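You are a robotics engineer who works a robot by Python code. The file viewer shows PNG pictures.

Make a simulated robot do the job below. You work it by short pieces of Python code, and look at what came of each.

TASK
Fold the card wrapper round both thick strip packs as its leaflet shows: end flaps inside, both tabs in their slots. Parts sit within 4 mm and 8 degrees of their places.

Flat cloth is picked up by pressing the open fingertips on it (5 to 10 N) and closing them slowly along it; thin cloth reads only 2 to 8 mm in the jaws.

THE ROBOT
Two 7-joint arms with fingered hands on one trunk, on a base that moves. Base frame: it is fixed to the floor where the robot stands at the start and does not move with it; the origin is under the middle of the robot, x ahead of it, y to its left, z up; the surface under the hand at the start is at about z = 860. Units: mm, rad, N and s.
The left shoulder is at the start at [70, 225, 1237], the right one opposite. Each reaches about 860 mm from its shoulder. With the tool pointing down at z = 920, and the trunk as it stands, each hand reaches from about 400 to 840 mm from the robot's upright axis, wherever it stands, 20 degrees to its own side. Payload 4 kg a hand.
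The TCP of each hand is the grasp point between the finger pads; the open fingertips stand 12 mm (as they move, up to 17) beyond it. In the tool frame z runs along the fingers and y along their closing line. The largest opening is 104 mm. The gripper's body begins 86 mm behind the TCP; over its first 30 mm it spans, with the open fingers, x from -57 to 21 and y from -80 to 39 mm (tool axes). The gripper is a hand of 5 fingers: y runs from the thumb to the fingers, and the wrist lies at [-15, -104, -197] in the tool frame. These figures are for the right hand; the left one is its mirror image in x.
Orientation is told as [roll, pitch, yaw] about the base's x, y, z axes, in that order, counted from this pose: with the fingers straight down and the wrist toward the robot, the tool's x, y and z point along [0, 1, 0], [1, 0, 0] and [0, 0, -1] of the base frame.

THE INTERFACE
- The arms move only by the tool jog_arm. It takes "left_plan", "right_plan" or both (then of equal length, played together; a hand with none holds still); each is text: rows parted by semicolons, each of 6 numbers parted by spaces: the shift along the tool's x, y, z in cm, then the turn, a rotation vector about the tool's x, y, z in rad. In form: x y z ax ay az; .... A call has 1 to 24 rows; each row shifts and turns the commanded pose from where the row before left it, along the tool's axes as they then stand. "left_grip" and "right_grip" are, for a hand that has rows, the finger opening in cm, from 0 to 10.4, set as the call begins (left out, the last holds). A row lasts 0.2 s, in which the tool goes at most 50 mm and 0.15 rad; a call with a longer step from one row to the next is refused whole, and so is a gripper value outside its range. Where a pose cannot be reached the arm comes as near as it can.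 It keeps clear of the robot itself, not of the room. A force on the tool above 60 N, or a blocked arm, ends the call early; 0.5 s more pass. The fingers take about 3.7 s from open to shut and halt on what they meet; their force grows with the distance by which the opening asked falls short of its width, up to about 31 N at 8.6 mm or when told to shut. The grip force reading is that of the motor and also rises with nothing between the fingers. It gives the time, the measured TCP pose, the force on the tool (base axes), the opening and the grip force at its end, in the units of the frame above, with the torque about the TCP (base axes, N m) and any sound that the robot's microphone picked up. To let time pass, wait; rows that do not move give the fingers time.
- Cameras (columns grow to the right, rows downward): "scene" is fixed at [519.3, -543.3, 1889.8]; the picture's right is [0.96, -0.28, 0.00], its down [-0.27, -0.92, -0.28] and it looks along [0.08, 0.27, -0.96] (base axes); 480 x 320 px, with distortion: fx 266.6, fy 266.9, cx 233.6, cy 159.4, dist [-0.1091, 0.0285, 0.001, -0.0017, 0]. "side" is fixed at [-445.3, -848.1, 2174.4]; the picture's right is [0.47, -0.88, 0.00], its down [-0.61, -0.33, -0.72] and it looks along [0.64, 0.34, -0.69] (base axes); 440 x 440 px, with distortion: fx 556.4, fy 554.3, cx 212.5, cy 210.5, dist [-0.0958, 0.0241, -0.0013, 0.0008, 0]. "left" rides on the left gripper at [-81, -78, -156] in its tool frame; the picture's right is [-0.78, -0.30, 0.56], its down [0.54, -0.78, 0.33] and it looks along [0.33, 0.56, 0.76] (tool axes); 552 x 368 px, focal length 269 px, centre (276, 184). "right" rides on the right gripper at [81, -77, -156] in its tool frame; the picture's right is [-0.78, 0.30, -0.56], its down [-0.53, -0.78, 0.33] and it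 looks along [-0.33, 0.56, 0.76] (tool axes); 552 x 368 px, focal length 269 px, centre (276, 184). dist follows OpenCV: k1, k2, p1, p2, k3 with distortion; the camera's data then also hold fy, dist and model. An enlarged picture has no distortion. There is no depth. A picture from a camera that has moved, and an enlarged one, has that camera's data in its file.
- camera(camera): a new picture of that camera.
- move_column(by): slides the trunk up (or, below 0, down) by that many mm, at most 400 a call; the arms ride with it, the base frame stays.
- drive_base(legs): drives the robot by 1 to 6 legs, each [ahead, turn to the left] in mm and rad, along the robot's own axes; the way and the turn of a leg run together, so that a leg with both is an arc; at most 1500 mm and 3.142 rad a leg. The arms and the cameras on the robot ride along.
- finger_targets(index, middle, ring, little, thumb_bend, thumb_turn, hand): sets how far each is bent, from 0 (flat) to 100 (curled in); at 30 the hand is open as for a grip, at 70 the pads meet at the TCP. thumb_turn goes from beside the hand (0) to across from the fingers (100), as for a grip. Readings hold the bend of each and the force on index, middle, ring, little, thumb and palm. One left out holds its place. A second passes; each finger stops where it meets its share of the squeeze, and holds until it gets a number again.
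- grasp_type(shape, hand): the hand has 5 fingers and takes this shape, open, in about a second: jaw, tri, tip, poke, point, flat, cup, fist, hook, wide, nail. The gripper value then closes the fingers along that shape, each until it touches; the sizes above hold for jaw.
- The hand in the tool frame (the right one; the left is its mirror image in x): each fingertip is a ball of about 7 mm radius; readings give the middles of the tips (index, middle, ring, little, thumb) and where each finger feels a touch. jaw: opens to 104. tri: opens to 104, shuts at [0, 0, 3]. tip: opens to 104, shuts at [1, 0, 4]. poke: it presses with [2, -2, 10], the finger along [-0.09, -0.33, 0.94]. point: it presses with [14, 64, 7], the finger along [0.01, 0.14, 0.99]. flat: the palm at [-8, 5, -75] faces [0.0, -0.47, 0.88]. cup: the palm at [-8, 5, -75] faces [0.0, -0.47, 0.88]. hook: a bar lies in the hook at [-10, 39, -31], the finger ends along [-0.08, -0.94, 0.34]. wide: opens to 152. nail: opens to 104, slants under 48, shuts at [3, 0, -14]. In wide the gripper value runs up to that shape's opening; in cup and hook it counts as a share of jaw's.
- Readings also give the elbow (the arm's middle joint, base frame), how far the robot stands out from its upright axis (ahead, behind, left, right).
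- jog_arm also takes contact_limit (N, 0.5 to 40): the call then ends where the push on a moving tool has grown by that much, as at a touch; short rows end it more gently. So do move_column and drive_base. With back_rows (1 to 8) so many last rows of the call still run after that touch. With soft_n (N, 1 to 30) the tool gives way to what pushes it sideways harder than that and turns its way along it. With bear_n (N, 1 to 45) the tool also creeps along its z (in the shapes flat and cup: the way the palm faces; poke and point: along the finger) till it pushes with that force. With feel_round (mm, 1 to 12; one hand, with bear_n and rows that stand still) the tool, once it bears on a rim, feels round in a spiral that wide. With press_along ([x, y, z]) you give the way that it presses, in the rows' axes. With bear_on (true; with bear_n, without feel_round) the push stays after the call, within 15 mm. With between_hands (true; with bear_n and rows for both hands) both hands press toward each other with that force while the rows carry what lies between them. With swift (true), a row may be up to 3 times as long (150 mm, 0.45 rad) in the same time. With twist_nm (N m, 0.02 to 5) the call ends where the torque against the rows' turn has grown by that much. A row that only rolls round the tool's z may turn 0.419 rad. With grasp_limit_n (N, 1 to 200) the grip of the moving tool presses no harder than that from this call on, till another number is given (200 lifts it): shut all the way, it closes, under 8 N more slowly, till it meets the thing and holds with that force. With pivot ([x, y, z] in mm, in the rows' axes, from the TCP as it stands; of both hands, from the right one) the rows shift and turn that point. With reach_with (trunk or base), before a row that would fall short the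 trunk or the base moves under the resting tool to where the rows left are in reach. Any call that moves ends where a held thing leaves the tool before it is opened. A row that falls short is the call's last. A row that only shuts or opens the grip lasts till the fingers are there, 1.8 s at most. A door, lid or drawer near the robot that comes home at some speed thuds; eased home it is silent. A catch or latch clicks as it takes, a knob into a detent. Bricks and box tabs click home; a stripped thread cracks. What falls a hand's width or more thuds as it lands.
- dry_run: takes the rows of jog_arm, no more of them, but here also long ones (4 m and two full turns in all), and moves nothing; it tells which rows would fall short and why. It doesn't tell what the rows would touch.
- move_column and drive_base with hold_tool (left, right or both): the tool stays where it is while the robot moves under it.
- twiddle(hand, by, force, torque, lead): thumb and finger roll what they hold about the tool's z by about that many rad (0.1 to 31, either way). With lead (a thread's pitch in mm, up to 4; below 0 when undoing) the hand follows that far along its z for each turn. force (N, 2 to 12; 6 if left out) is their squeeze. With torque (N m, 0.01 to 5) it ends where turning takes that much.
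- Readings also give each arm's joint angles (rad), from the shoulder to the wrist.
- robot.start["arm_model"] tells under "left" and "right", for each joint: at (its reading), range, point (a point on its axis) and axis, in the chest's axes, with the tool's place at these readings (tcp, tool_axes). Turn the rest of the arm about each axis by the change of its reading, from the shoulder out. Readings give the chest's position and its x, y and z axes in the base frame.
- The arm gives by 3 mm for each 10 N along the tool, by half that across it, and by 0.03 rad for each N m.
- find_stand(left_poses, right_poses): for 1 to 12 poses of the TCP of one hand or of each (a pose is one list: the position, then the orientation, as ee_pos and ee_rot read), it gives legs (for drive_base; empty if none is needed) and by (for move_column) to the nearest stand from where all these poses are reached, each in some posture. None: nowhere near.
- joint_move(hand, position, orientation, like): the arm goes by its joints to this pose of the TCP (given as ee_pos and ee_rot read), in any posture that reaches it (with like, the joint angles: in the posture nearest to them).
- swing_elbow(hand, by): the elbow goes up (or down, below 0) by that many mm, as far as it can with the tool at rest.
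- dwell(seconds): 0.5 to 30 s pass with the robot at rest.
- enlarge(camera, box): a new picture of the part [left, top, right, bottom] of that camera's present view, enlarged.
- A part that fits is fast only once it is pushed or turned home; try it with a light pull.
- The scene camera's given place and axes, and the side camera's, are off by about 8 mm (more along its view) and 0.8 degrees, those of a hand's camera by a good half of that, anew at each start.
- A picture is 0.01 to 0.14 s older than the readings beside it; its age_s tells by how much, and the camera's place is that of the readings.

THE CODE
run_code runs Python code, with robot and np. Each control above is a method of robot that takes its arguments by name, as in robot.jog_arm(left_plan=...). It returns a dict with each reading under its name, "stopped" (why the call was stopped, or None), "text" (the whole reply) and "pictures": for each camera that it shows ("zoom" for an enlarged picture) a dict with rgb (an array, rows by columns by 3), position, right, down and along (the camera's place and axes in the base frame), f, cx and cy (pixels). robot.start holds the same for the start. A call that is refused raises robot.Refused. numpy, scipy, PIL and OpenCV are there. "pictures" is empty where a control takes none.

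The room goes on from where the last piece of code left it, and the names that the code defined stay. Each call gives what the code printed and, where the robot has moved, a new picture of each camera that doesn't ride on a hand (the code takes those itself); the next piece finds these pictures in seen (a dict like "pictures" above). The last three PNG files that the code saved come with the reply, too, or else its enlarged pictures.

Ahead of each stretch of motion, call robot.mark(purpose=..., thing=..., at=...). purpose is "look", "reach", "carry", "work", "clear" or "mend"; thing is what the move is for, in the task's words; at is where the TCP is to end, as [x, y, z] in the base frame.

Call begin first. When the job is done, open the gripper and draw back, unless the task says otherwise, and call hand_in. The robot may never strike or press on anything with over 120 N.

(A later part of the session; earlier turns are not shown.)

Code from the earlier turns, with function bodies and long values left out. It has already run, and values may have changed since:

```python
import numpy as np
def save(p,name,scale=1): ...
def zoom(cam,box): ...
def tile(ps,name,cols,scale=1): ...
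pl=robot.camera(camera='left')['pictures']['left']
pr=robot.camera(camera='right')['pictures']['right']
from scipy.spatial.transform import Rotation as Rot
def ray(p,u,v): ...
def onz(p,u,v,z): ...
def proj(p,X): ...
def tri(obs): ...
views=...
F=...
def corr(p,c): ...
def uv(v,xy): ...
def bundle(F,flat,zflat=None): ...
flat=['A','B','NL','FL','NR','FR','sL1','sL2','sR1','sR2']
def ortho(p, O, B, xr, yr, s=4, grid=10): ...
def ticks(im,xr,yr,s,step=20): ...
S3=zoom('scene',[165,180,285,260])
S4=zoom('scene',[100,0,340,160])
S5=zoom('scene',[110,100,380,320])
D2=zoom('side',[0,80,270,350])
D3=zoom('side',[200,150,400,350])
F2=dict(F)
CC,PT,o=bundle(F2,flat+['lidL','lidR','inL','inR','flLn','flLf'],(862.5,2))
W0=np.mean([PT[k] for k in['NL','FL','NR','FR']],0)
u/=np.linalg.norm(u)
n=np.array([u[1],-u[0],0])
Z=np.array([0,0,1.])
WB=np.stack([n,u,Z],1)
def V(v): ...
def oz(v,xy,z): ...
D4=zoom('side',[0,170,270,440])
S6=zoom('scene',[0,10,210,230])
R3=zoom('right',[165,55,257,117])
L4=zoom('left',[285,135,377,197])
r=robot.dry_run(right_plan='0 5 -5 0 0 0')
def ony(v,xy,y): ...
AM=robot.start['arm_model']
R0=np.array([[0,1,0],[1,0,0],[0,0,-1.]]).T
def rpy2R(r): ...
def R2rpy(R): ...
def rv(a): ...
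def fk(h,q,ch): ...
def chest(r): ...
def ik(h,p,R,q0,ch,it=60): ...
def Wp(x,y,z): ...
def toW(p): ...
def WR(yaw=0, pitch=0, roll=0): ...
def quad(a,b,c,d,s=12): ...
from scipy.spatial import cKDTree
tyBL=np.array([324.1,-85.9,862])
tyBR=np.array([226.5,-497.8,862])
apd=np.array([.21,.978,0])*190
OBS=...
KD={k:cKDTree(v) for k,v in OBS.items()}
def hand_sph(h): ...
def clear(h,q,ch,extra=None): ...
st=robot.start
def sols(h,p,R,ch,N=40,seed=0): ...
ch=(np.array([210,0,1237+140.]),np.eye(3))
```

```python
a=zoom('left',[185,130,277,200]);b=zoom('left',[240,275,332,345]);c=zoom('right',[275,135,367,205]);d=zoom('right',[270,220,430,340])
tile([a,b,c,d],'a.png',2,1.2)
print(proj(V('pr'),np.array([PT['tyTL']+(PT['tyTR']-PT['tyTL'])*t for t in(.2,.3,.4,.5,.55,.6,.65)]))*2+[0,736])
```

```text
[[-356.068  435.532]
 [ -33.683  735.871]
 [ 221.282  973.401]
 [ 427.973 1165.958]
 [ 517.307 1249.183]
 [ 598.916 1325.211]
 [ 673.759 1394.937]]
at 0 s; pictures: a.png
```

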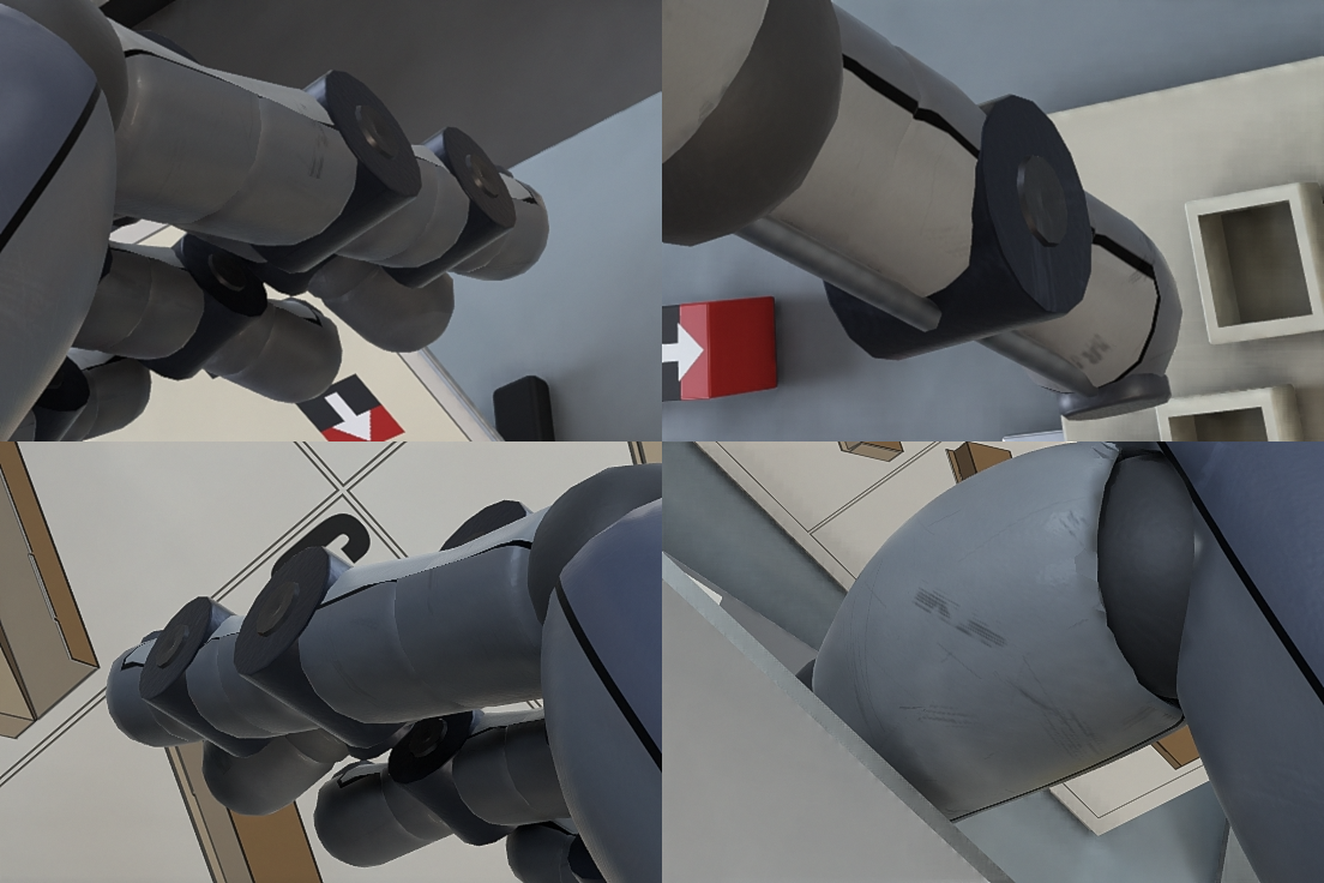

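```python
import time
from scipy.spatial.transform import Slerp
from scipy.ndimage import gaussian_filter1d
S=dict(robot.start)
def pose(h): return np.array(S[h+'_ee_pos'],float),rpy2R(S[h+'_ee_rot'])
CMD={h:pose(h) for h in('left','right')}
def dense(start,wps,step,rstep,smooth=0.25):
    ps=[start]+list(wps);P=[];Q=[];T=[0]
    for a,b in zip(ps[:-1],ps[1:]):
        T.append(T[-1]+max(np.linalg.norm(b[0]-a[0])/step,Rot.from_matrix(b[1]@a[1].T).magnitude()/rstep,1e-3))
    t=np.linspace(0,T[-1],400);P=np.stack([np.interp(t,T,[p[0][i] for p in ps]) for i in range(3)],1)
    Q=Slerp(T,Rot.from_matrix([p[1] for p in ps]))(t).as_quat()
    for i in range(1,400):
        if Q[i]@Q[i-1]<0:Q[i]*=-1
    X=np.hstack([P,Q])
    if smooth and len(wps)>1:
        sg=min(smooth*400/T[-1],60);Xp=np.vstack([2*X[0]-X[:0:-1],X,2*X[-1]-X[-2::-1]])
        X=gaussian_filter1d(Xp,sg,axis=0)[399:799]
    return X,T[-1]
def sample(X,N):
    idx=np.linspace(0,399,N+1)[1:];Y=np.stack([np.interp(idx,np.arange(400),X[:,i]) for i in range(7)],1)
    return [(y[:3],Rot.from_quat(y[3:]).as_matrix()) for y in Y]
def rows(start,ps):
    out=[];p,R=start
    for q,Q in ps:
        d=R.T@(q-p)/10;a=Rot.from_matrix(R.T@Q).as_rotvec();out.append(' '.join('%.4f'%x for x in d)+' '+' '.join('%.5f'%x for x in a));p,R=q,Q
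    return '; '.join(out)
def plan(left=None,right=None,step=40,rstep=.13,smooth=.6,N=None,minN=1,still=0):
    D={h:dense(CMD[h],w,step,rstep,smooth) for h,w in(('left',left),('right',right)) if w}
    N=N or max(minN,int(np.ceil(max(d[1] for d in D.values())-1e-6)))
    out={h:sample(d[0],N) for h,d in D.items()}
    return {h:v+[v[-1]]*still for h,v in out.items()}
def tipsW(h):
    p,R=pose(h);return toW(p+np.array(S[h+'_fingertips'])@R.T)
def Wang(R): return np.degrees(Rot.from_matrix(WB.T@R@R0.T).as_euler('zyx'))
def show(*hs):
    print('t',S['t'],'stopped:',S['stopped'],'| chest',S['chest position'],[ (k,S[k]) for k in S if 'sound' in k or 'hear' in k])
    for h in hs or('left','right'):
        p,R=pose(h)
        print(h,'W',toW(p).round(1),'ypr',Wang(R).round(1),'cmd-meas',((CMD[h][0]-p)@WB).round(1),'F_W',(np.array(S[h+'_wrist_force'])@WB).round(1),'T_W',(np.array(S[h+'_ft_torque'])@WB).round(2),'open',S[h+'_grip_width'],'gf',S[h+'_grasp_force'],'ff',S[h+'_finger forces'])
        print('   elbow',S[h+'_elbow'],'q',S[h+'_joint angles'],clear(h,S[h+'_joint angles'],chest(S)))
        print('   tipsW',tipsW(h).round(1).tolist())
LOG=[]
def upd(r):
    global S
    known=set(robot.start)
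    S=dict(r);LOG.append({k:v for k,v in r.items() if k!='pictures'})
    ex={k:v for k,v in r.items() if k not in known}
    if ex: print('extra',ex)
    return r
def resync(h):
    p,R=pose(h);f=R.T@np.array(S[h+'_wrist_force']);CMD[h]=(p-R@(f*np.array([.15,.15,.3])),R)
def run(P,**kw):
    N=len(next(iter(P.values())));k=int(np.ceil(N/24));cuts=np.linspace(0,N,k+1).round().astype(int)
    for a,b in zip(cuts[:-1],cuts[1:]):
        args={h+'_plan':rows(CMD[h],v[a:b]) for h,v in P.items()}
        r=upd(robot.jog_arm(**args,**kw))
        for h,v in P.items(): CMD[h]=v[b-1]
        if r['stopped'] or 'bear_n' in kw or 'soft_n' in kw:
            for h in P: resync(h)
        if r['stopped']: print('STOP',r['stopped']);break
    return r
def sim(P,ch=None,q0=None,every=3):
    for h,v in P.items():
        q=np.array(q0[h] if q0 else S[h+'_joint angles']);c=ch or chest(S)
        for i,(p,R) in enumerate(v):
            q,e,a=ik(h,p,R,q,c)
            if i%every==0 or i==len(v)-1: print(h,i,toW(p).round(),q.round(2),round(e,1),fk(h,q,c)[2][3].round(),clear(h,q,c))
def dry(P):
    N=len(next(iter(P.values())));ix=np.unique(np.linspace(0,N-1,min(N,24)).round().astype(int))
    print(robot.dry_run(**{h+'_plan':rows(CMD[h],[v[i] for i in ix]) for h,v in P.items()})['text'].split('\n')[0:1])
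ch=(np.array([268,-23,1357.]),rv([0,0,-.17]))
P=plan(right=[(np.array([525,-425,1080.]),WR(60)),(np.array([520,-450,1060.]),WR(130)),(np.array([506,-469,960.]),WR(185)),(np.array([506,-469,877.]),WR(185)),(np.array([520,-450,990.]),WR(185)),(Wp(-130,-120,130),WR(180)),(Wp(-35,0,17),WR(180))],
  left=[(Wp(-93,-58,120),WR(-3.5)),(Wp(-93,-58,14),WR(-3.5)),(Wp(15,0,17),WR(0)),(Wp(0,230,5),WR(0)),(Wp(0,170,80),WR(0,0,60)),(Wp(0,-225,5),WR(0,0,-10)),(Wp(0,-170,80),WR(0,0,-65))])
sim(P,ch,every=2)
```

```text
left 0 [-196.  123.  286.] [ 1.52  0.67 -1.59  2.49 -2.16  1.99 -0.99] 86.2 [ 673.  329. 1342.] {'TY': (214, 32), 'SP': (366, 34), 'AP': (243, 29), 'post': (295, 32)}
left 2 [-166.   69.  237.] [ 1.43  0.47 -1.75  2.49 -2.39  1.91 -1.03] 23.7 [ 692.  266. 1311.] {'TY': (131, 33), 'SP': (345, 30), 'AP': (250, 11), 'post': (226, 32)}
left 4 [-135.   15.  187.] [ 1.37  0.34 -1.84  2.33 -2.51  1.78 -1.1 ] 0.0 [ 696.  225. 1287.] {'TY': (89, 33), 'SP': (280, 30), 'AP': (224, 11), 'post': (161, 32)}
left 6 [-105.  -38.  137.] [ 1.3   0.21 -1.89  2.07 -2.59  1.62 -1.18] 0.0 [ 692.  184. 1264.] {'TY': (67, 24), 'SP': (209, 30), 'AP': (208, 11), 'post': (91, 32)}
left 8 [-93. -58.  69.] [ 1.2   0.14 -1.98  1.86 -2.7   1.49 -1.18] 0.0 [ 679.  164. 1231.] {'TY': (44, 24), 'SP': (175, 30), 'AP': (194, 11), 'post': (26, 32)}
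left 10 [-70. -46.  17.] [ 1.14  0.15 -2.03  1.71 -2.77  1.35 -1.18] 0.0 [ 671.  169. 1211.] {'TY': (80, 24), 'SP': (159, 33), 'AP': (185, 11), 'post': (35, 31)}
left 12 [-5. -8. 16.] [ 1.19  0.24 -2.01  1.61 -2.72  1.19 -1.27] 0.0 [ 679.  197. 1228.] {'TY': (149, 24), 'SP': (156, 34), 'AP': (188, 14), 'post': (92, 33)}
left 14 [11. 60. 14.] [ 1.22  0.41 -2.04  1.67 -2.75  1.1  -1.28] 0.0 [ 678.  251. 1242.] {'TY': (196, 24), 'SP': (214, 34), 'AP': (172, 17), 'post': (115, 34)}
left 16 [  6. 139.  10.] [ 1.24  0.61 -2.1   1.76 -2.84  0.99 -1.29] 0.0 [ 662.  316. 1257.] {'TY': (229, 34), 'SP': (292, 34), 'AP': (124, 27), 'post': (159, 34)}
left 18 [  1. 212.   7.] [ 1.24  0.79 -2.12  1.79 -2.84  0.89 -1.34] 10.2 [ 637.  369. 1269.] {'TY': (269, 34), 'SP': (362, 34), 'AP': (51, 27), 'post': (215, 34)}
left 20 [  0. 217.  21.] [ 1.32  0.69 -2.2   1.82 -2.81  1.11 -1.4 ] 0.0 [ 658.  339. 1281.] {'TY': (253, 34), 'SP': (335, 34), 'AP': (68, 27), 'post': (188, 34)}
left 22 [ -0. 203.  39.] [ 1.35  0.51 -2.21  1.79 -2.68  1.4  -1.49] 0.0 [ 682.  282. 1281.] {'TY': (220, 24), 'SP': (286, 34), 'AP': (100, 29), 'post': (141, 34)}
left 24 [ -0. 188.  58.] [ 1.35  0.32 -2.23  1.7  -2.57  1.64 -1.59] 0.0 [ 693.  222. 1275.] {'TY': (182, 24), 'SP': (246, 34), 'AP': (134, 29), 'post': (103, 34)}
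left 26 [ -0. 170.  75.] [ 1.33  0.15 -2.25  1.56 -2.49  1.82 -1.69] 0.0 [ 692.  166. 1265.] {'TY': (160, 24), 'SP': (216, 34), 'AP': (168, 29), 'post': (77, 34)}
left 28 [ -0. 109.  68.] [ 1.29  0.05 -2.17  1.49 -2.47  1.79 -1.68] 0.0 [ 685.  135. 1256.] {'TY': (143, 24), 'SP': (160, 34), 'AP': (215, 11), 'post': (52, 34)}
left 30 [-0. 31. 54.] [ 1.25 -0.01 -2.07  1.42 -2.48  1.67 -1.61] 0.0 [ 677.  113. 1244.] {'TY': (135, 24), 'SP': (104, 34), 'AP': (219, 11), 'post': (74, 34)}
left 32 [ -0. -47.  39.] [ 1.19 -0.09 -1.99  1.32 -2.52  1.52 -1.53] 0.0 [ 664.   90. 1229.] {'TY': (130, 21), 'SP': (65, 34), 'AP': (226, 11), 'post': (85, 25)}
left 34 [  -0. -125.   24.] [ 1.12 -0.17 -1.93  1.18 -2.58  1.33 -1.45] 0.0 [ 646.   66. 1212.] {'TY': (122, 19), 'SP': (42, 33), 'AP': (240, 11), 'post': (84, 25)}
left 36 [   0. -201.   10.] [ 1.04 -0.26 -1.89  1.   -2.66  1.1  -1.35] 0.0 [ 621.   39. 1193.] {'TY': (108, 18), 'SP': (37, 33), 'AP': (262, 11), 'post': (90, 25)}
left 38 [  -0. -214.   20.] [ 1.02 -0.15 -1.85  1.13 -2.8   0.94 -1.16] 0.0 [ 632.   74. 1183.] {'TY': (119, 19), 'SP': (43, 32), 'AP': (231, 11), 'post': (77, 25)}
left 40 [   0. -200.   40.] [ 1.31 -0.13 -2.29  1.32 -2.84  0.72 -0.37] 12.3 [ 671.   77. 1260.] {'TY': (137, 21), 'SP': (68, 32), 'AP': (247, 11), 'post': (60, 25)}
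left 42 [   0. -185.   60.] [ 1.45 -0.19 -2.55  1.46 -2.84  0.8   0.45] 52.4 [ 675.   60. 1301.] {'TY': (131, 21), 'SP': (106, 32), 'AP': (277, 15), 'post': (48, 25)}
left 44 [  -0. -170.   80.] [ 1.49 -0.31 -2.55  1.56 -2.84  1.02  1.03] 16.6 [ 660.   26. 1316.] {'TY': (81, 22), 'SP': (77, 32), 'AP': (316, 11), 'post': (31, 26)}
right 0 [-241. -340.  192.] [-0.82  0.5   0.76  2.49  1.03 -1.3  -0.17] 39.5 [  75. -390. 1153.] {'TY': (1, 26), 'SP': (175, 29), 'AP': (712, 30), 'post': (291, 30)}
right 2 [-224. -345.  200.] [-0.77  0.65  0.77  2.49  1.23 -1.31 -0.34] 1.2 [  99. -437. 1165.] {'TY': (24, 31), 'SP': (172, 29), 'AP': (684, 30), 'post': (283, 30)}
right 4 [-207. -351.  207.] [-0.71  0.8   0.75  2.38  1.41 -1.33 -0.54] 0.0 [ 126. -476. 1180.] {'TY': (46, 32), 'SP': (158, 29), 'AP': (681, 30), 'post': (287, 30)}
right 6 [-191. -356.  214.] [-0.63  0.93  0.69  2.26  1.58 -1.36 -0.73] 0.0 [ 157. -509. 1198.] {'TY': (72, 32), 'SP': (146, 29), 'AP': (681, 30), 'post': (292, 30)}
right 8 [-184. -361.  214.] [-0.56  1.04  0.61  2.16  1.71 -1.41 -0.95] 0.0 [ 180. -530. 1215.] {'TY': (83, 18), 'SP': (141, 29), 'AP': (684, 30), 'post': (295, 30)}
right 10 [-184. -366.  210.] [-0.5   1.12  0.51  2.08  1.81 -1.47 -1.17] 0.0 [ 199. -546. 1232.] {'TY': (85, 18), 'SP': (141, 29), 'AP': (683, 29), 'post': (296, 30)}
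right 12 [-185. -371.  207.] [-0.41  1.22  0.36  2.    1.89 -1.51 -1.39] 0.0 [ 221. -560. 1253.] {'TY': (92, 17), 'SP': (143, 29), 'AP': (680, 29), 'post': (295, 29)}
right 14 [-185. -376.  203.] [-0.25  1.33  0.13  1.94  1.96 -1.55 -1.6 ] 0.0 [ 245. -573. 1280.] {'TY': (91, 30), 'SP': (143, 32), 'AP': (679, 29), 'post': (290, 29)}
right 16 [-185. -381.  199.] [ 0.03  1.32 -0.15  1.9   1.93 -1.68 -1.76] 0.0 [ 267. -574. 1273.] {'TY': (88, 30), 'SP': (132, 32), 'AP': (679, 29), 'post': (287, 29)}
right 18 [-186. -386.  187.] [ 0.17  1.23 -0.27  1.86  1.83 -1.85 -1.92] 0.0 [ 285. -568. 1248.] {'TY': (79, 15), 'SP': (119, 32), 'AP': (682, 29), 'post': (282, 29)}
right 20 [-189. -391.  164.] [ 0.24  1.17 -0.36  1.84  1.71 -1.95 -2.11] 0.0 [ 298. -561. 1229.] {'TY': (58, 15), 'SP': (103, 32), 'AP': (685, 29), 'post': (272, 29)}
right 22 [-192. -396.  140.] [ 0.31  1.14 -0.5   1.82  1.6  -1.99 -2.31] 0.0 [ 309. -559. 1224.] {'TY': (48, 15), 'SP': (89, 32), 'AP': (691, 29), 'post': (267, 29)}
right 24 [-194. -401.  115.] [ 0.37  1.13 -0.66  1.82  1.48 -1.99 -2.51] 0.0 [ 318. -558. 1223.] {'TY': (42, 15), 'SP': (78, 32), 'AP': (691, 24), 'post': (266, 29)}
right 26 [-196. -404.   78.] [ 0.37  1.09 -0.74  1.79  1.33 -1.96 -2.68] 0.0 [ 322. -551. 1209.] {'TY': (22, 15), 'SP': (61, 32), 'AP': (673, 24), 'post': (261, 27)}
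right 28 [-195. -403.   33.] [ 0.35  1.02 -0.79  1.68  1.24 -1.89 -2.74] 0.0 [ 328. -539. 1188.] {'TY': (-1, 15), 'SP': (37, 32), 'AP': (666, 24), 'post': (248, 27)}
right 30 [-189. -391.   87.] [ 0.42  1.07 -0.78  1.8   1.35 -1.99 -2.64] 0.0 [ 333. -549. 1207.] {'TY': (25, 14), 'SP': (61, 32), 'AP': (658, 24), 'post': (250, 27)}
right 32 [-179. -352.  126.] [ 0.66  1.08 -0.98  1.88  1.51 -1.99 -2.47] 0.0 [ 363. -554. 1229.] {'TY': (52, 11), 'SP': (74, 32), 'AP': (626, 24), 'post': (227, 29)}
right 34 [-164. -283.  128.] [ 0.76  0.91 -1.07  1.88  1.56 -1.99 -2.27] 0.0 [ 410. -530. 1208.] {'TY': (34, 11), 'SP': (68, 32), 'AP': (560, 24), 'post': (167, 29)}
right 36 [-150. -213.  129.] [ 0.82  0.73 -1.12  1.83  1.57 -1.99 -2.1 ] 0.0 [ 456. -492. 1186.] {'TY': (36, 10), 'SP': (69, 32), 'AP': (493, 24), 'post': (117, 29)}
right 38 [-134. -144.  128.] [ 0.85  0.53 -1.14  1.72  1.56 -1.98 -1.99] 0.0 [ 497. -444. 1171.] {'TY': (41, 9), 'SP': (76, 34), 'AP': (426, 25), 'post': (93, 29)}
right 40 [-106.  -90.  102.] [ 0.88  0.35 -1.19  1.5   1.49 -1.94 -2.03] 0.0 [ 528. -392. 1162.] {'TY': (44, 9), 'SP': (78, 34), 'AP': (365, 25), 'post': (69, 30)}
right 42 [-71. -45.  59.] [ 0.91  0.15 -1.24  1.15  1.42 -1.87 -2.18] 0.0 [ 554. -332. 1161.] {'TY': (48, 8), 'SP': (102, 17), 'AP': (310, 24), 'post': (66, 30)}
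right 44 [-35.   0.  17.] [ 0.97 -0.13 -1.29  0.6   1.36 -1.77 -2.44] 0.0 [ 576. -240. 1178.] {'TY': (59, 8), 'SP': (143, 16), 'AP': (261, 24), 'post': (109, 30)}
at 0 s; pictures: none, as the robot has not moved
```

```python
P=plan(right=[(np.array([490,-400,1065.]),WR(14)),(np.array([525,-430,1085.]),WR(65))],left=[(Wp(-100,-40,240),WR(-3.5))])
sim(P);dry(P)
robot.mark(purpose='reach',thing='both thick strip packs',at=Wp(-100,-40,240).tolist())
run(P,left_grip=6.2,right_grip=6.2);show()
print(S['left_fingertips'],S['left_bend'])
```

```text
left 0 [-198.  126.  302.] [ 1.64  0.44 -1.27  1.69 -2.07  1.64 -2.01] 0.0 [ 375.  350. 1264.] {'TY': (193, 32), 'SP': (436, 30), 'AP': (309, 29), 'post': (326, 32)}
left 3 [-156.   55.  276.] [ 1.62  0.23 -1.33  1.46 -2.13  1.53 -2.07] 0.0 [ 395.  282. 1256.] {'TY': (137, 32), 'SP': (348, 30), 'AP': (309, 29), 'post': (258, 32)}
left 6 [-114.  -16.  249.] [ 1.6  -0.   -1.36  1.14 -2.16  1.39 -2.19] 0.0 [ 400.  205. 1249.] {'TY': (114, 32), 'SP': (260, 30), 'AP': (333, 29), 'post': (203, 32)}
left 7 [-100.  -40.  240.] [ 1.59 -0.09 -1.37  1.   -2.16  1.33 -2.25] 0.0 [ 397.  175. 1247.] {'TY': (118, 32), 'SP': (231, 30), 'AP': (345, 29), 'post': (188, 32)}
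right 0 [-226. -340.  200.] [-0.18  1.74  0.14  2.02  1.44 -0.86  0.46] 0.0 [ 100. -549. 1292.] {'TY': (17, 32), 'SP': (180, 29), 'AP': (681, 30), 'post': (281, 30)}
right 3 [-205. -350.  211.] [-0.39  1.81  0.32  1.79  1.94 -0.82 -0.28] 0.0 [ 120. -544. 1306.] {'TY': (45, 32), 'SP': (159, 29), 'AP': (681, 30), 'post': (289, 30)}
right 6 [-189. -360.  219.] [-0.66  1.9   0.53  1.53  2.35 -0.98 -0.93] 0.0 [ 156. -533. 1318.] {'TY': (77, 32), 'SP': (146, 29), 'AP': (684, 30), 'post': (298, 30)}
right 7 [-183. -363.  222.] [-0.75  1.94  0.59  1.43  2.44 -1.07 -1.11] 0.0 [ 172. -528. 1322.] {'TY': (88, 32), 'SP': (143, 29), 'AP': (686, 30), 'post': (301, 30)}
['every row is in reach']
extra {"left joints allow a turn about the tool's z of": [0.524, -0.698], "right joints allow a turn about the tool's z of": [3.84, -1.92]}
t 2.2 stopped: None | chest [-0.0, 0.9, 1237.9] []
left W [-100.2  -39.1  240.3] ypr [-3.6  0.  -0. ] cmd-meas [ 0.2 -0.9 -0.3] F_W [ 0.2 -0.9  0.2] T_W [ 0.01 -0.02  0.02] open 62.1 gf 0.2 ff [0.0, 0.0, 0.1, 0.1, 0.0, 0.1]
   elbow [395.8, 176.0, 1257.4] q [1.62, -0.086, -1.428, 1.004, -2.108, 1.302, -2.231] {'TY': (118, 32), 'SP': (232, 30), 'AP': (345, 29), 'post': (188, 32)}
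   tipsW [[-63.0, -48.0, 236.5], [-61.9, -30.3, 236.3], [-59.9, -13.5, 240.2], [-55.1, 0.8, 253.0], [-138.6, -36.3, 237.6]]
right W [-183.7 -364.2  221.3] ypr [64.9  0.1 -0. ] cmd-meas [0.4 1.  0.4] F_W [-0.1  1.2 -0.1] T_W [ 0.03 -0.01 -0.05] open 63.1 gf 0.2 ff [0.0, 0.0, 0.1, 0.0, 0.0, 0.0]
   elbow [170.7, -529.1, 1322.2] q [-0.763, 1.941, 0.609, 1.426, 2.435, -1.075, -1.1] {'TY': (88, 32), 'SP': (143, 29), 'AP': (686, 30), 'post': (301, 30)}
   tipsW [[-173.7, -328.1, 217.1], [-157.6, -334.7, 217.2], [-142.2, -340.7, 221.5], [-127.2, -345.4, 233.4], [-198.9, -400.1, 217.9]]
[[-6.5, 37.7, 3.8], [11.2, 37.6, 4.0], [28.1, 38.6, 0.1], [42.7, 42.4, -12.7], [0.3, -38.5, 2.7]] [46.0, 46.0, 46.0, 45.0, 46.0, 100.0]
at 2 s; pictures: scene, side
```

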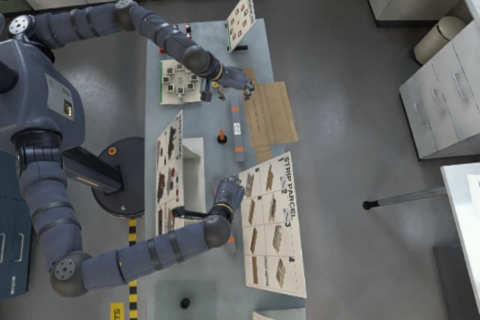

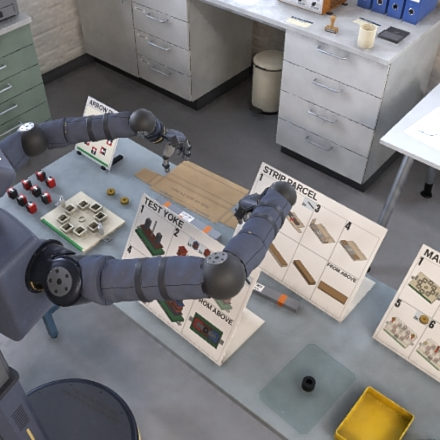

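```python
pl2=robot.camera(camera='left')['pictures']['left']; pr2=robot.camera(camera='right')['pictures']['right']
tile([pl2,pr2],'a.png',1,2)
def simdrive(up,d,th):
    out={}
    for h in('left','right'):
        q=np.array(S[h+'_joint angles']);p,R=CMD[h]
        for t in np.linspace(0,1,8): q,e,a=ik(h,p,R,q,(np.array([0,0,1237+up*t]),np.eye(3)))
        for t in np.linspace(0.01,1,12):
            c=(np.array([d*np.sin(th*t)/th,d*(1-np.cos(th*t))/th,1237+up]),rv([0,0,th*t]));q,e,a=ik(h,p,R,q,c)
        print(h,q,e,fk(h,q,c)[2][3],clear(h,q,c));out[h]=q
    return c,out
c,q0=simdrive(130,255,-.15)
P=plan(right=[(np.array([520,-450,1060.]),WR(130)),(np.array([506,-469,960.]),WR(185)),(np.array([506,-469,874.]),WR(185)),(np.array([520,-450,990.]),WR(185)),(Wp(-130,-120,130),WR(180)),(Wp(-35,0,14),WR(180))],
  left=[(Wp(-93,-58,120),WR(-3.5)),(Wp(-93,-58,11),WR(-3.5)),(Wp(15,0,14),WR(0)),(Wp(0,230,5),WR(0)),(Wp(0,170,80),WR(0,0,60)),(Wp(0,-225,5),WR(0,0,-10)),(Wp(0,-170,80),WR(0,0,-65))])
sim(P,c,q0,every=3)
```

```text
left [ 1.37   0.224 -1.63   2.114 -2.422  1.738 -1.367] 0.0017388876137511807 [ 680.533  198.54  1301.056] {'TY': (118, 32), 'SP': (231, 30), 'AP': (244, 11), 'post': (188, 32)}
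right [-0.793  1.162  0.713  2.137  1.776 -1.211 -0.941] 0.0038909039329770028 [ 169.918 -545.234 1272.712] {'TY': (88, 32), 'SP': (143, 29), 'AP': (686, 30), 'post': (301, 30)}
left 0 [-98. -46. 201.] [ 1.31  0.21 -1.7   2.06 -2.51  1.68 -1.35] 0.0 [ 676.  194. 1281.] {'TY': (108, 25), 'SP': (214, 30), 'AP': (231, 11), 'post': (149, 32)}
left 3 [-93. -58.  85.] [ 1.14  0.15 -1.88  1.82 -2.73  1.49 -1.3 ] 0.0 [ 655.  180. 1225.] {'TY': (46, 24), 'SP': (177, 30), 'AP': (205, 11), 'post': (38, 32)}
left 6 [-55. -37.  12.] [ 1.06  0.17 -1.94  1.59 -2.8   1.27 -1.31] 0.0 [ 643.  187. 1201.] {'TY': (97, 24), 'SP': (155, 33), 'AP': (199, 11), 'post': (52, 31)}
left 9 [12. 38. 12.] [ 1.13  0.33 -1.93  1.53 -2.76  1.09 -1.4 ] 0.0 [ 651.  238. 1224.] {'TY': (185, 24), 'SP': (193, 34), 'AP': (185, 16), 'post': (107, 34)}
left 12 [  5. 155.   8.] [ 1.15  0.63 -1.99  1.67 -2.84  0.94 -1.4 ] 0.3 [ 631.  332. 1247.] {'TY': (237, 34), 'SP': (307, 34), 'AP': (108, 27), 'post': (170, 34)}
left 15 [  0. 222.  15.] [ 1.22  0.72 -2.07  1.73 -2.84  0.99 -1.47] 0.0 [ 625.  360. 1268.] {'TY': (262, 34), 'SP': (351, 34), 'AP': (55, 27), 'post': (203, 34)}
left 18 [ -0. 200.  42.] [ 1.27  0.47 -2.11  1.69 -2.71  1.43 -1.61] 0.0 [ 659.  282. 1267.] {'TY': (213, 24), 'SP': (279, 34), 'AP': (105, 29), 'post': (135, 34)}
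left 21 [ -0. 178.  69.] [ 1.26  0.2  -2.16  1.52 -2.6   1.75 -1.76] 0.0 [ 669.  196. 1258.] {'TY': (166, 24), 'SP': (227, 34), 'AP': (155, 29), 'post': (85, 34)}
left 24 [ -0. 100.  67.] [ 1.22  0.04 -2.09  1.38 -2.56  1.76 -1.77] 0.0 [ 659.  142. 1244.] {'TY': (141, 24), 'SP': (153, 34), 'AP': (222, 11), 'post': (52, 34)}
left 27 [ -0. -16.  45.] [ 1.15 -0.08 -1.95  1.26 -2.58  1.56 -1.65] 0.0 [ 643.  106. 1226.] {'TY': (127, 21), 'SP': (79, 34), 'AP': (233, 11), 'post': (87, 25)}
left 30 [   0. -131.   23.] [ 1.05 -0.21 -1.86  1.05 -2.64  1.27 -1.53] 0.0 [ 615.   65. 1205.] {'TY': (110, 19), 'SP': (41, 33), 'AP': (258, 11), 'post': (84, 25)}
left 33 [   0. -218.   12.] [ 0.96 -0.28 -1.8   0.89 -2.76  0.93 -1.36] 0.0 [ 590.   45. 1185.] {'TY': (96, 18), 'SP': (32, 31), 'AP': (278, 11), 'post': (87, 25)}
left 36 [   0. -199.   40.] [ 1.24 -0.13 -2.23  1.21 -2.84  0.65 -0.47] 11.9 [ 647.   89. 1249.] {'TY': (133, 20), 'SP': (68, 32), 'AP': (250, 11), 'post': (60, 25)}
left 39 [   0. -177.   70.] [ 0.32 -0.   -0.82  1.31 -2.78  0.4  -2.08] 0.0 [ 470.  161. 1058.] {'TY': (146, 19), 'SP': (98, 32), 'AP': (262, 17), 'post': (65, 25)}
left 40 [  -0. -170.   80.] [ 0.34  0.07 -0.88  1.3  -2.61  0.26 -2.08] 0.0 [ 480.  181. 1061.] {'TY': (163, 20), 'SP': (108, 32), 'AP': (245, 17), 'post': (69, 25)}
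right 0 [-184. -365.  219.] [-0.78  1.2   0.68  2.1   1.83 -1.24 -1.05] 0.0 [ 179. -551. 1279.] {'TY': (93, 31), 'SP': (143, 29), 'AP': (688, 30), 'post': (301, 30)}
right 3 [-184. -371.  212.] [-0.72  1.35  0.55  1.99  1.98 -1.3  -1.38] 0.0 [ 213. -568. 1308.] {'TY': (99, 30), 'SP': (143, 29), 'AP': (683, 29), 'post': (301, 29)}
right 6 [-185. -376.  206.] [-0.7   1.56  0.38  1.9   2.13 -1.31 -1.71] 0.0 [ 257. -581. 1359.] {'TY': (93, 30), 'SP': (145, 32), 'AP': (680, 29), 'post': (293, 29)}
right 9 [-185. -382.  198.] [-0.82  1.78  0.35  1.84  2.25 -1.3  -2.04] 0.0 [ 309. -580. 1406.] {'TY': (87, 30), 'SP': (130, 32), 'AP': (680, 29), 'post': (287, 29)}
right 12 [-188. -388.  174.] [-0.99  1.93  0.39  1.8   2.24 -1.31 -2.32] 0.0 [ 356. -571. 1420.] {'TY': (83, 30), 'SP': (110, 32), 'AP': (684, 29), 'post': (276, 29)}
right 15 [-191. -395.  142.] [-1.13  2.05  0.42  1.77  2.16 -1.28 -2.54] 0.0 [ 397. -560. 1419.] {'TY': (88, 30), 'SP': (91, 32), 'AP': (691, 29), 'post': (267, 29)}
right 18 [-195. -402.  109.] [-1.13  2.37  0.15  1.76  2.27 -1.04 -2.85] 8.4 [ 477. -511. 1450.] {'TY': (103, 29), 'SP': (73, 32), 'AP': (686, 24), 'post': (266, 29)}
right 21 [-196. -404.   41.] [-1.13  2.54  0.07  1.68  2.37 -0.84 -2.98] 104.9 [ 514. -473. 1465.] {'TY': (156, 29), 'SP': (20, 32), 'AP': (673, 24), 'post': (263, 29)}
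right 24 [-190. -392.   78.] [-1.13  2.55  0.07  1.73  2.38 -0.89 -2.98] 53.1 [ 516. -472. 1465.] {'TY': (131, 29), 'SP': (44, 32), 'AP': (664, 24), 'post': (256, 29)}
right 27 [-176. -338.  127.] [-1.13  2.55  0.21  1.83  2.33 -1.02 -2.79] 4.0 [ 517. -470. 1467.] {'TY': (101, 29), 'SP': (72, 32), 'AP': (614, 24), 'post': (216, 29)}
right 30 [-156. -245.  128.] [-1.13  2.55  0.49  1.82  2.33 -1.08 -2.54] 55.7 [ 520. -466. 1469.] {'TY': (130, 29), 'SP': (57, 32), 'AP': (546, 27), 'post': (173, 29)}
right 33 [-136. -151.  129.] [-1.13  2.55  0.68  1.75  2.37 -1.11 -2.37] 115.7 [ 521. -463. 1472.] {'TY': (168, 30), 'SP': (62, 32), 'AP': (488, 29), 'post': (192, 29)}
right 36 [-98. -80.  91.] [-1.13  2.55  0.75  1.6   2.43 -1.09 -2.36] 208.1 [ 521. -463. 1473.] {'TY': (224, 2), 'SP': (48, 32), 'AP': (471, 29), 'post': (239, 30)}
right 39 [-51. -20.  33.] [-1.13  2.55  0.76  1.44  2.49 -1.05 -2.41] 315.9 [ 521. -463. 1473.] {'TY': (224, 2), 'SP': (64, 30), 'AP': (487, 29), 'post': (286, 30)}
right 40 [-35.  -0.  14.] [-1.13  2.55  0.76  1.39  2.51 -1.03 -2.42] 351.9 [ 521. -463. 1473.] {'TY': (224, 2), 'SP': (62, 30), 'AP': (494, 29), 'post': (302, 30)}
at 2 s; pictures: a.png
```

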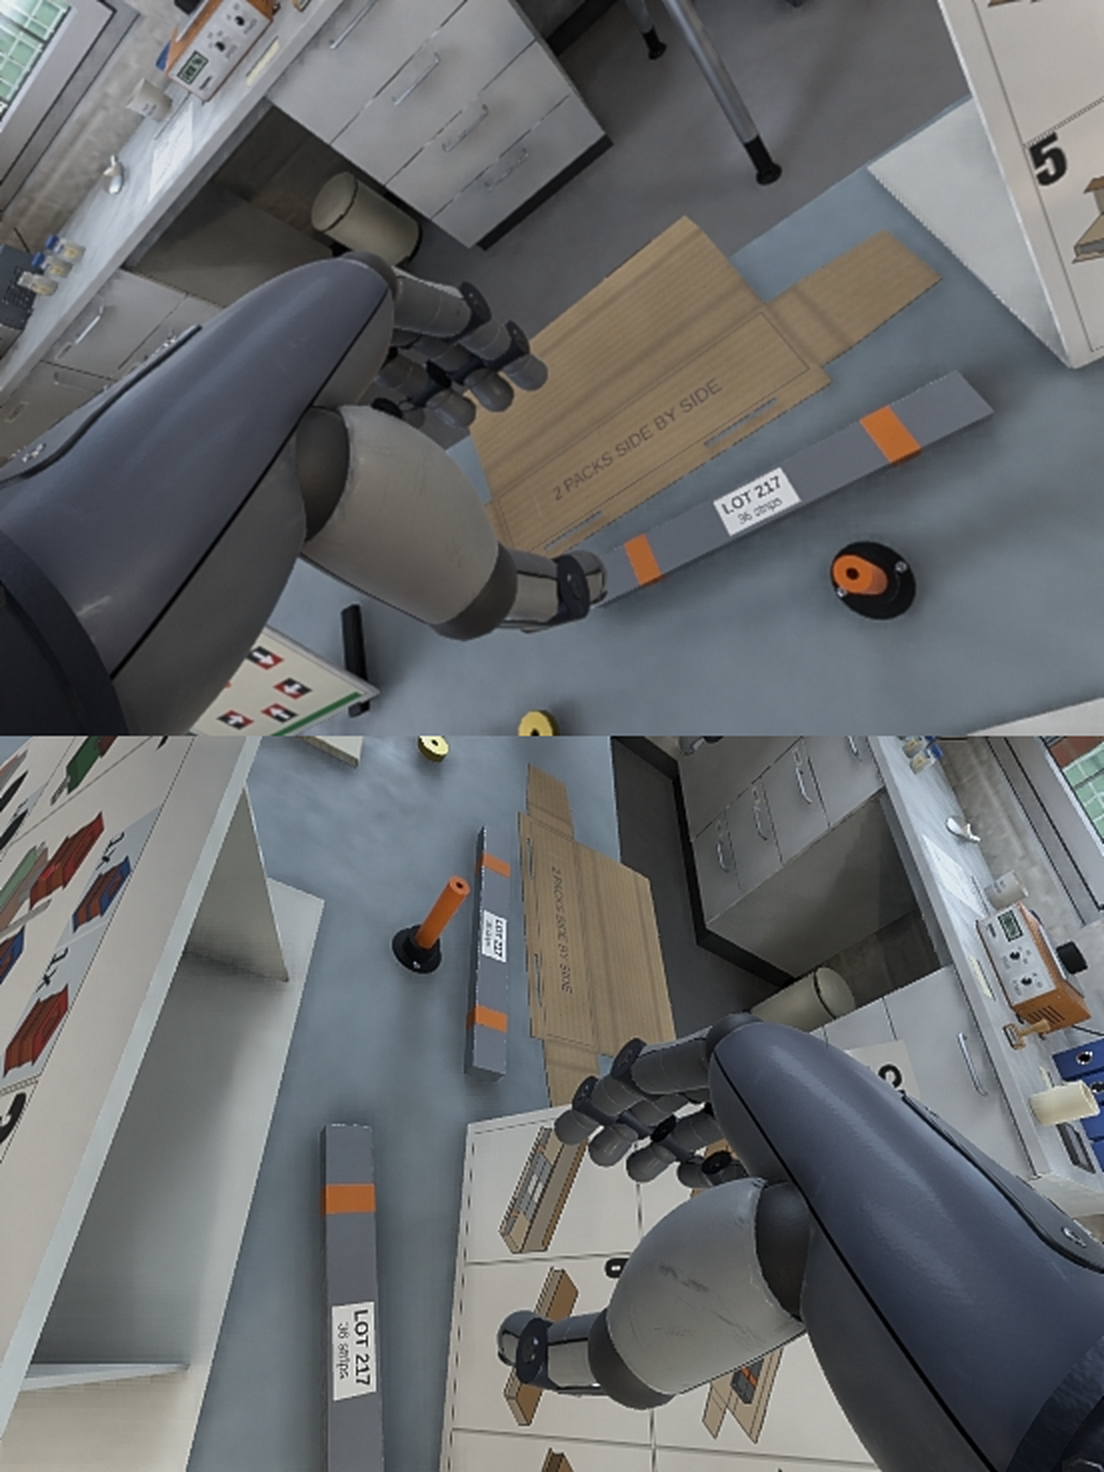

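```python
L5=zoom('left',[325,95,505,215]);L6=zoom('left',[295,175,505,315]);R4=zoom('right',[100,120,310,260]);R5=zoom('right',[90,215,290,348])
tile([L5,L6],'a.png',1,2);tile([R4,R5],'b.png',1,2)
robot.mark(purpose='reach',thing='both thick strip packs',at=Wp(-100,-40,240).tolist())
upd(robot.move_column(by=125,hold_tool='both'));show()
if not S['stopped']:
    upd(robot.drive_base(legs=[[260,-0.16]],hold_tool='both'));show();print(S['robot x, y, heading'])
```

```text
t 4.6 stopped: None | chest [-0.4, -0.3, 1362.9] []
left W [-100.5  -40.8  239.9] ypr [-3.6  0.  -0.1] cmd-meas [0.5 0.8 0.1] F_W [-0.  -0.6  0.5] T_W [ 0.03 -0.03  0.01] open 62.1 gf 0.1 ff [0.0, 0.0, 0.0, 0.0, 0.0, 0.0]
   elbow [394.5, 176.8, 1319.2] q [1.431, -0.08, -1.546, 1.005, -2.244, 1.134, -2.135] {'TY': (117, 32), 'SP': (231, 30), 'AP': (346, 29), 'post': (189, 32)}
   tipsW [[-63.3, -49.6, 236.1], [-62.3, -32.0, 235.8], [-60.2, -15.2, 239.7], [-55.5, -0.8, 252.5], [-138.9, -38.0, 237.2]]
right W [-182.8 -364.7  221.7] ypr [64.9  0.1 -0.2] cmd-meas [-0.5  1.4 -0. ] F_W [0.1 0.8 0. ] T_W [ 0.01 -0.02  0.01] open 63.1 gf 0.0 ff [0.0, 0.0, 0.0, 0.0, 0.0, 0.1]
   elbow [198.1, -526.5, 1410.7] q [-1.087, 1.955, 0.628, 1.405, 2.548, -0.831, -1.316] {'TY': (88, 32), 'SP': (144, 29), 'AP': (687, 30), 'post': (303, 30)}
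   tipsW [[-172.9, -328.5, 217.4], [-156.8, -335.2, 217.5], [-141.3, -341.2, 221.8], [-126.3, -345.8, 233.7], [-198.0, -400.6, 218.4]]
t 10.6 stopped: None | chest [260.4, -21.6, 1362.6] []
left W [-98.4 -41.4 238.9] ypr [-3.6 -0.3 -0.1] cmd-meas [-1.6  1.4  1.1] F_W [ 0.  -0.3 -1.1] T_W [0.01 0.01 0.03] open 62.1 gf 0.0 ff [0.1, 0.0, 0.0, 0.0, 0.1, 0.0]
   elbow [689.8, 193.8, 1301.5] q [1.386, 0.23, -1.635, 2.145, -2.41, 1.758, -1.333] {'TY': (118, 32), 'SP': (229, 30), 'AP': (239, 11), 'post': (188, 32)}
   tipsW [[-61.2, -50.3, 235.3], [-60.2, -32.6, 235.0], [-58.1, -15.8, 238.9], [-53.5, -1.5, 251.7], [-136.8, -38.7, 236.0]]
right W [-183.8 -364.6  221.2] ypr [64.7  0.2  0.2] cmd-meas [0.4 1.3 0.5] F_W [ 0.1 -0.2  0.4] T_W [ 0.01 -0.02  0.01] open 63.1 gf 0.0 ff [0.0, 0.0, 0.1, 0.0, 0.0, 0.0]
   elbow [170.6, -547.6, 1269.9] q [-0.792, 1.164, 0.723, 2.149, 1.78, -1.222, -0.93] {'TY': (89, 32), 'SP': (142, 29), 'AP': (688, 30), 'post': (303, 30)}
   tipsW [[-173.6, -328.4, 217.1], [-157.6, -335.1, 217.1], [-142.2, -341.2, 221.4], [-127.1, -346.0, 233.2], [-199.2, -400.3, 217.7]]
[259.2, -18.8, -0.165]
at 11 s; pictures: scene, side, a.png, b.png
```

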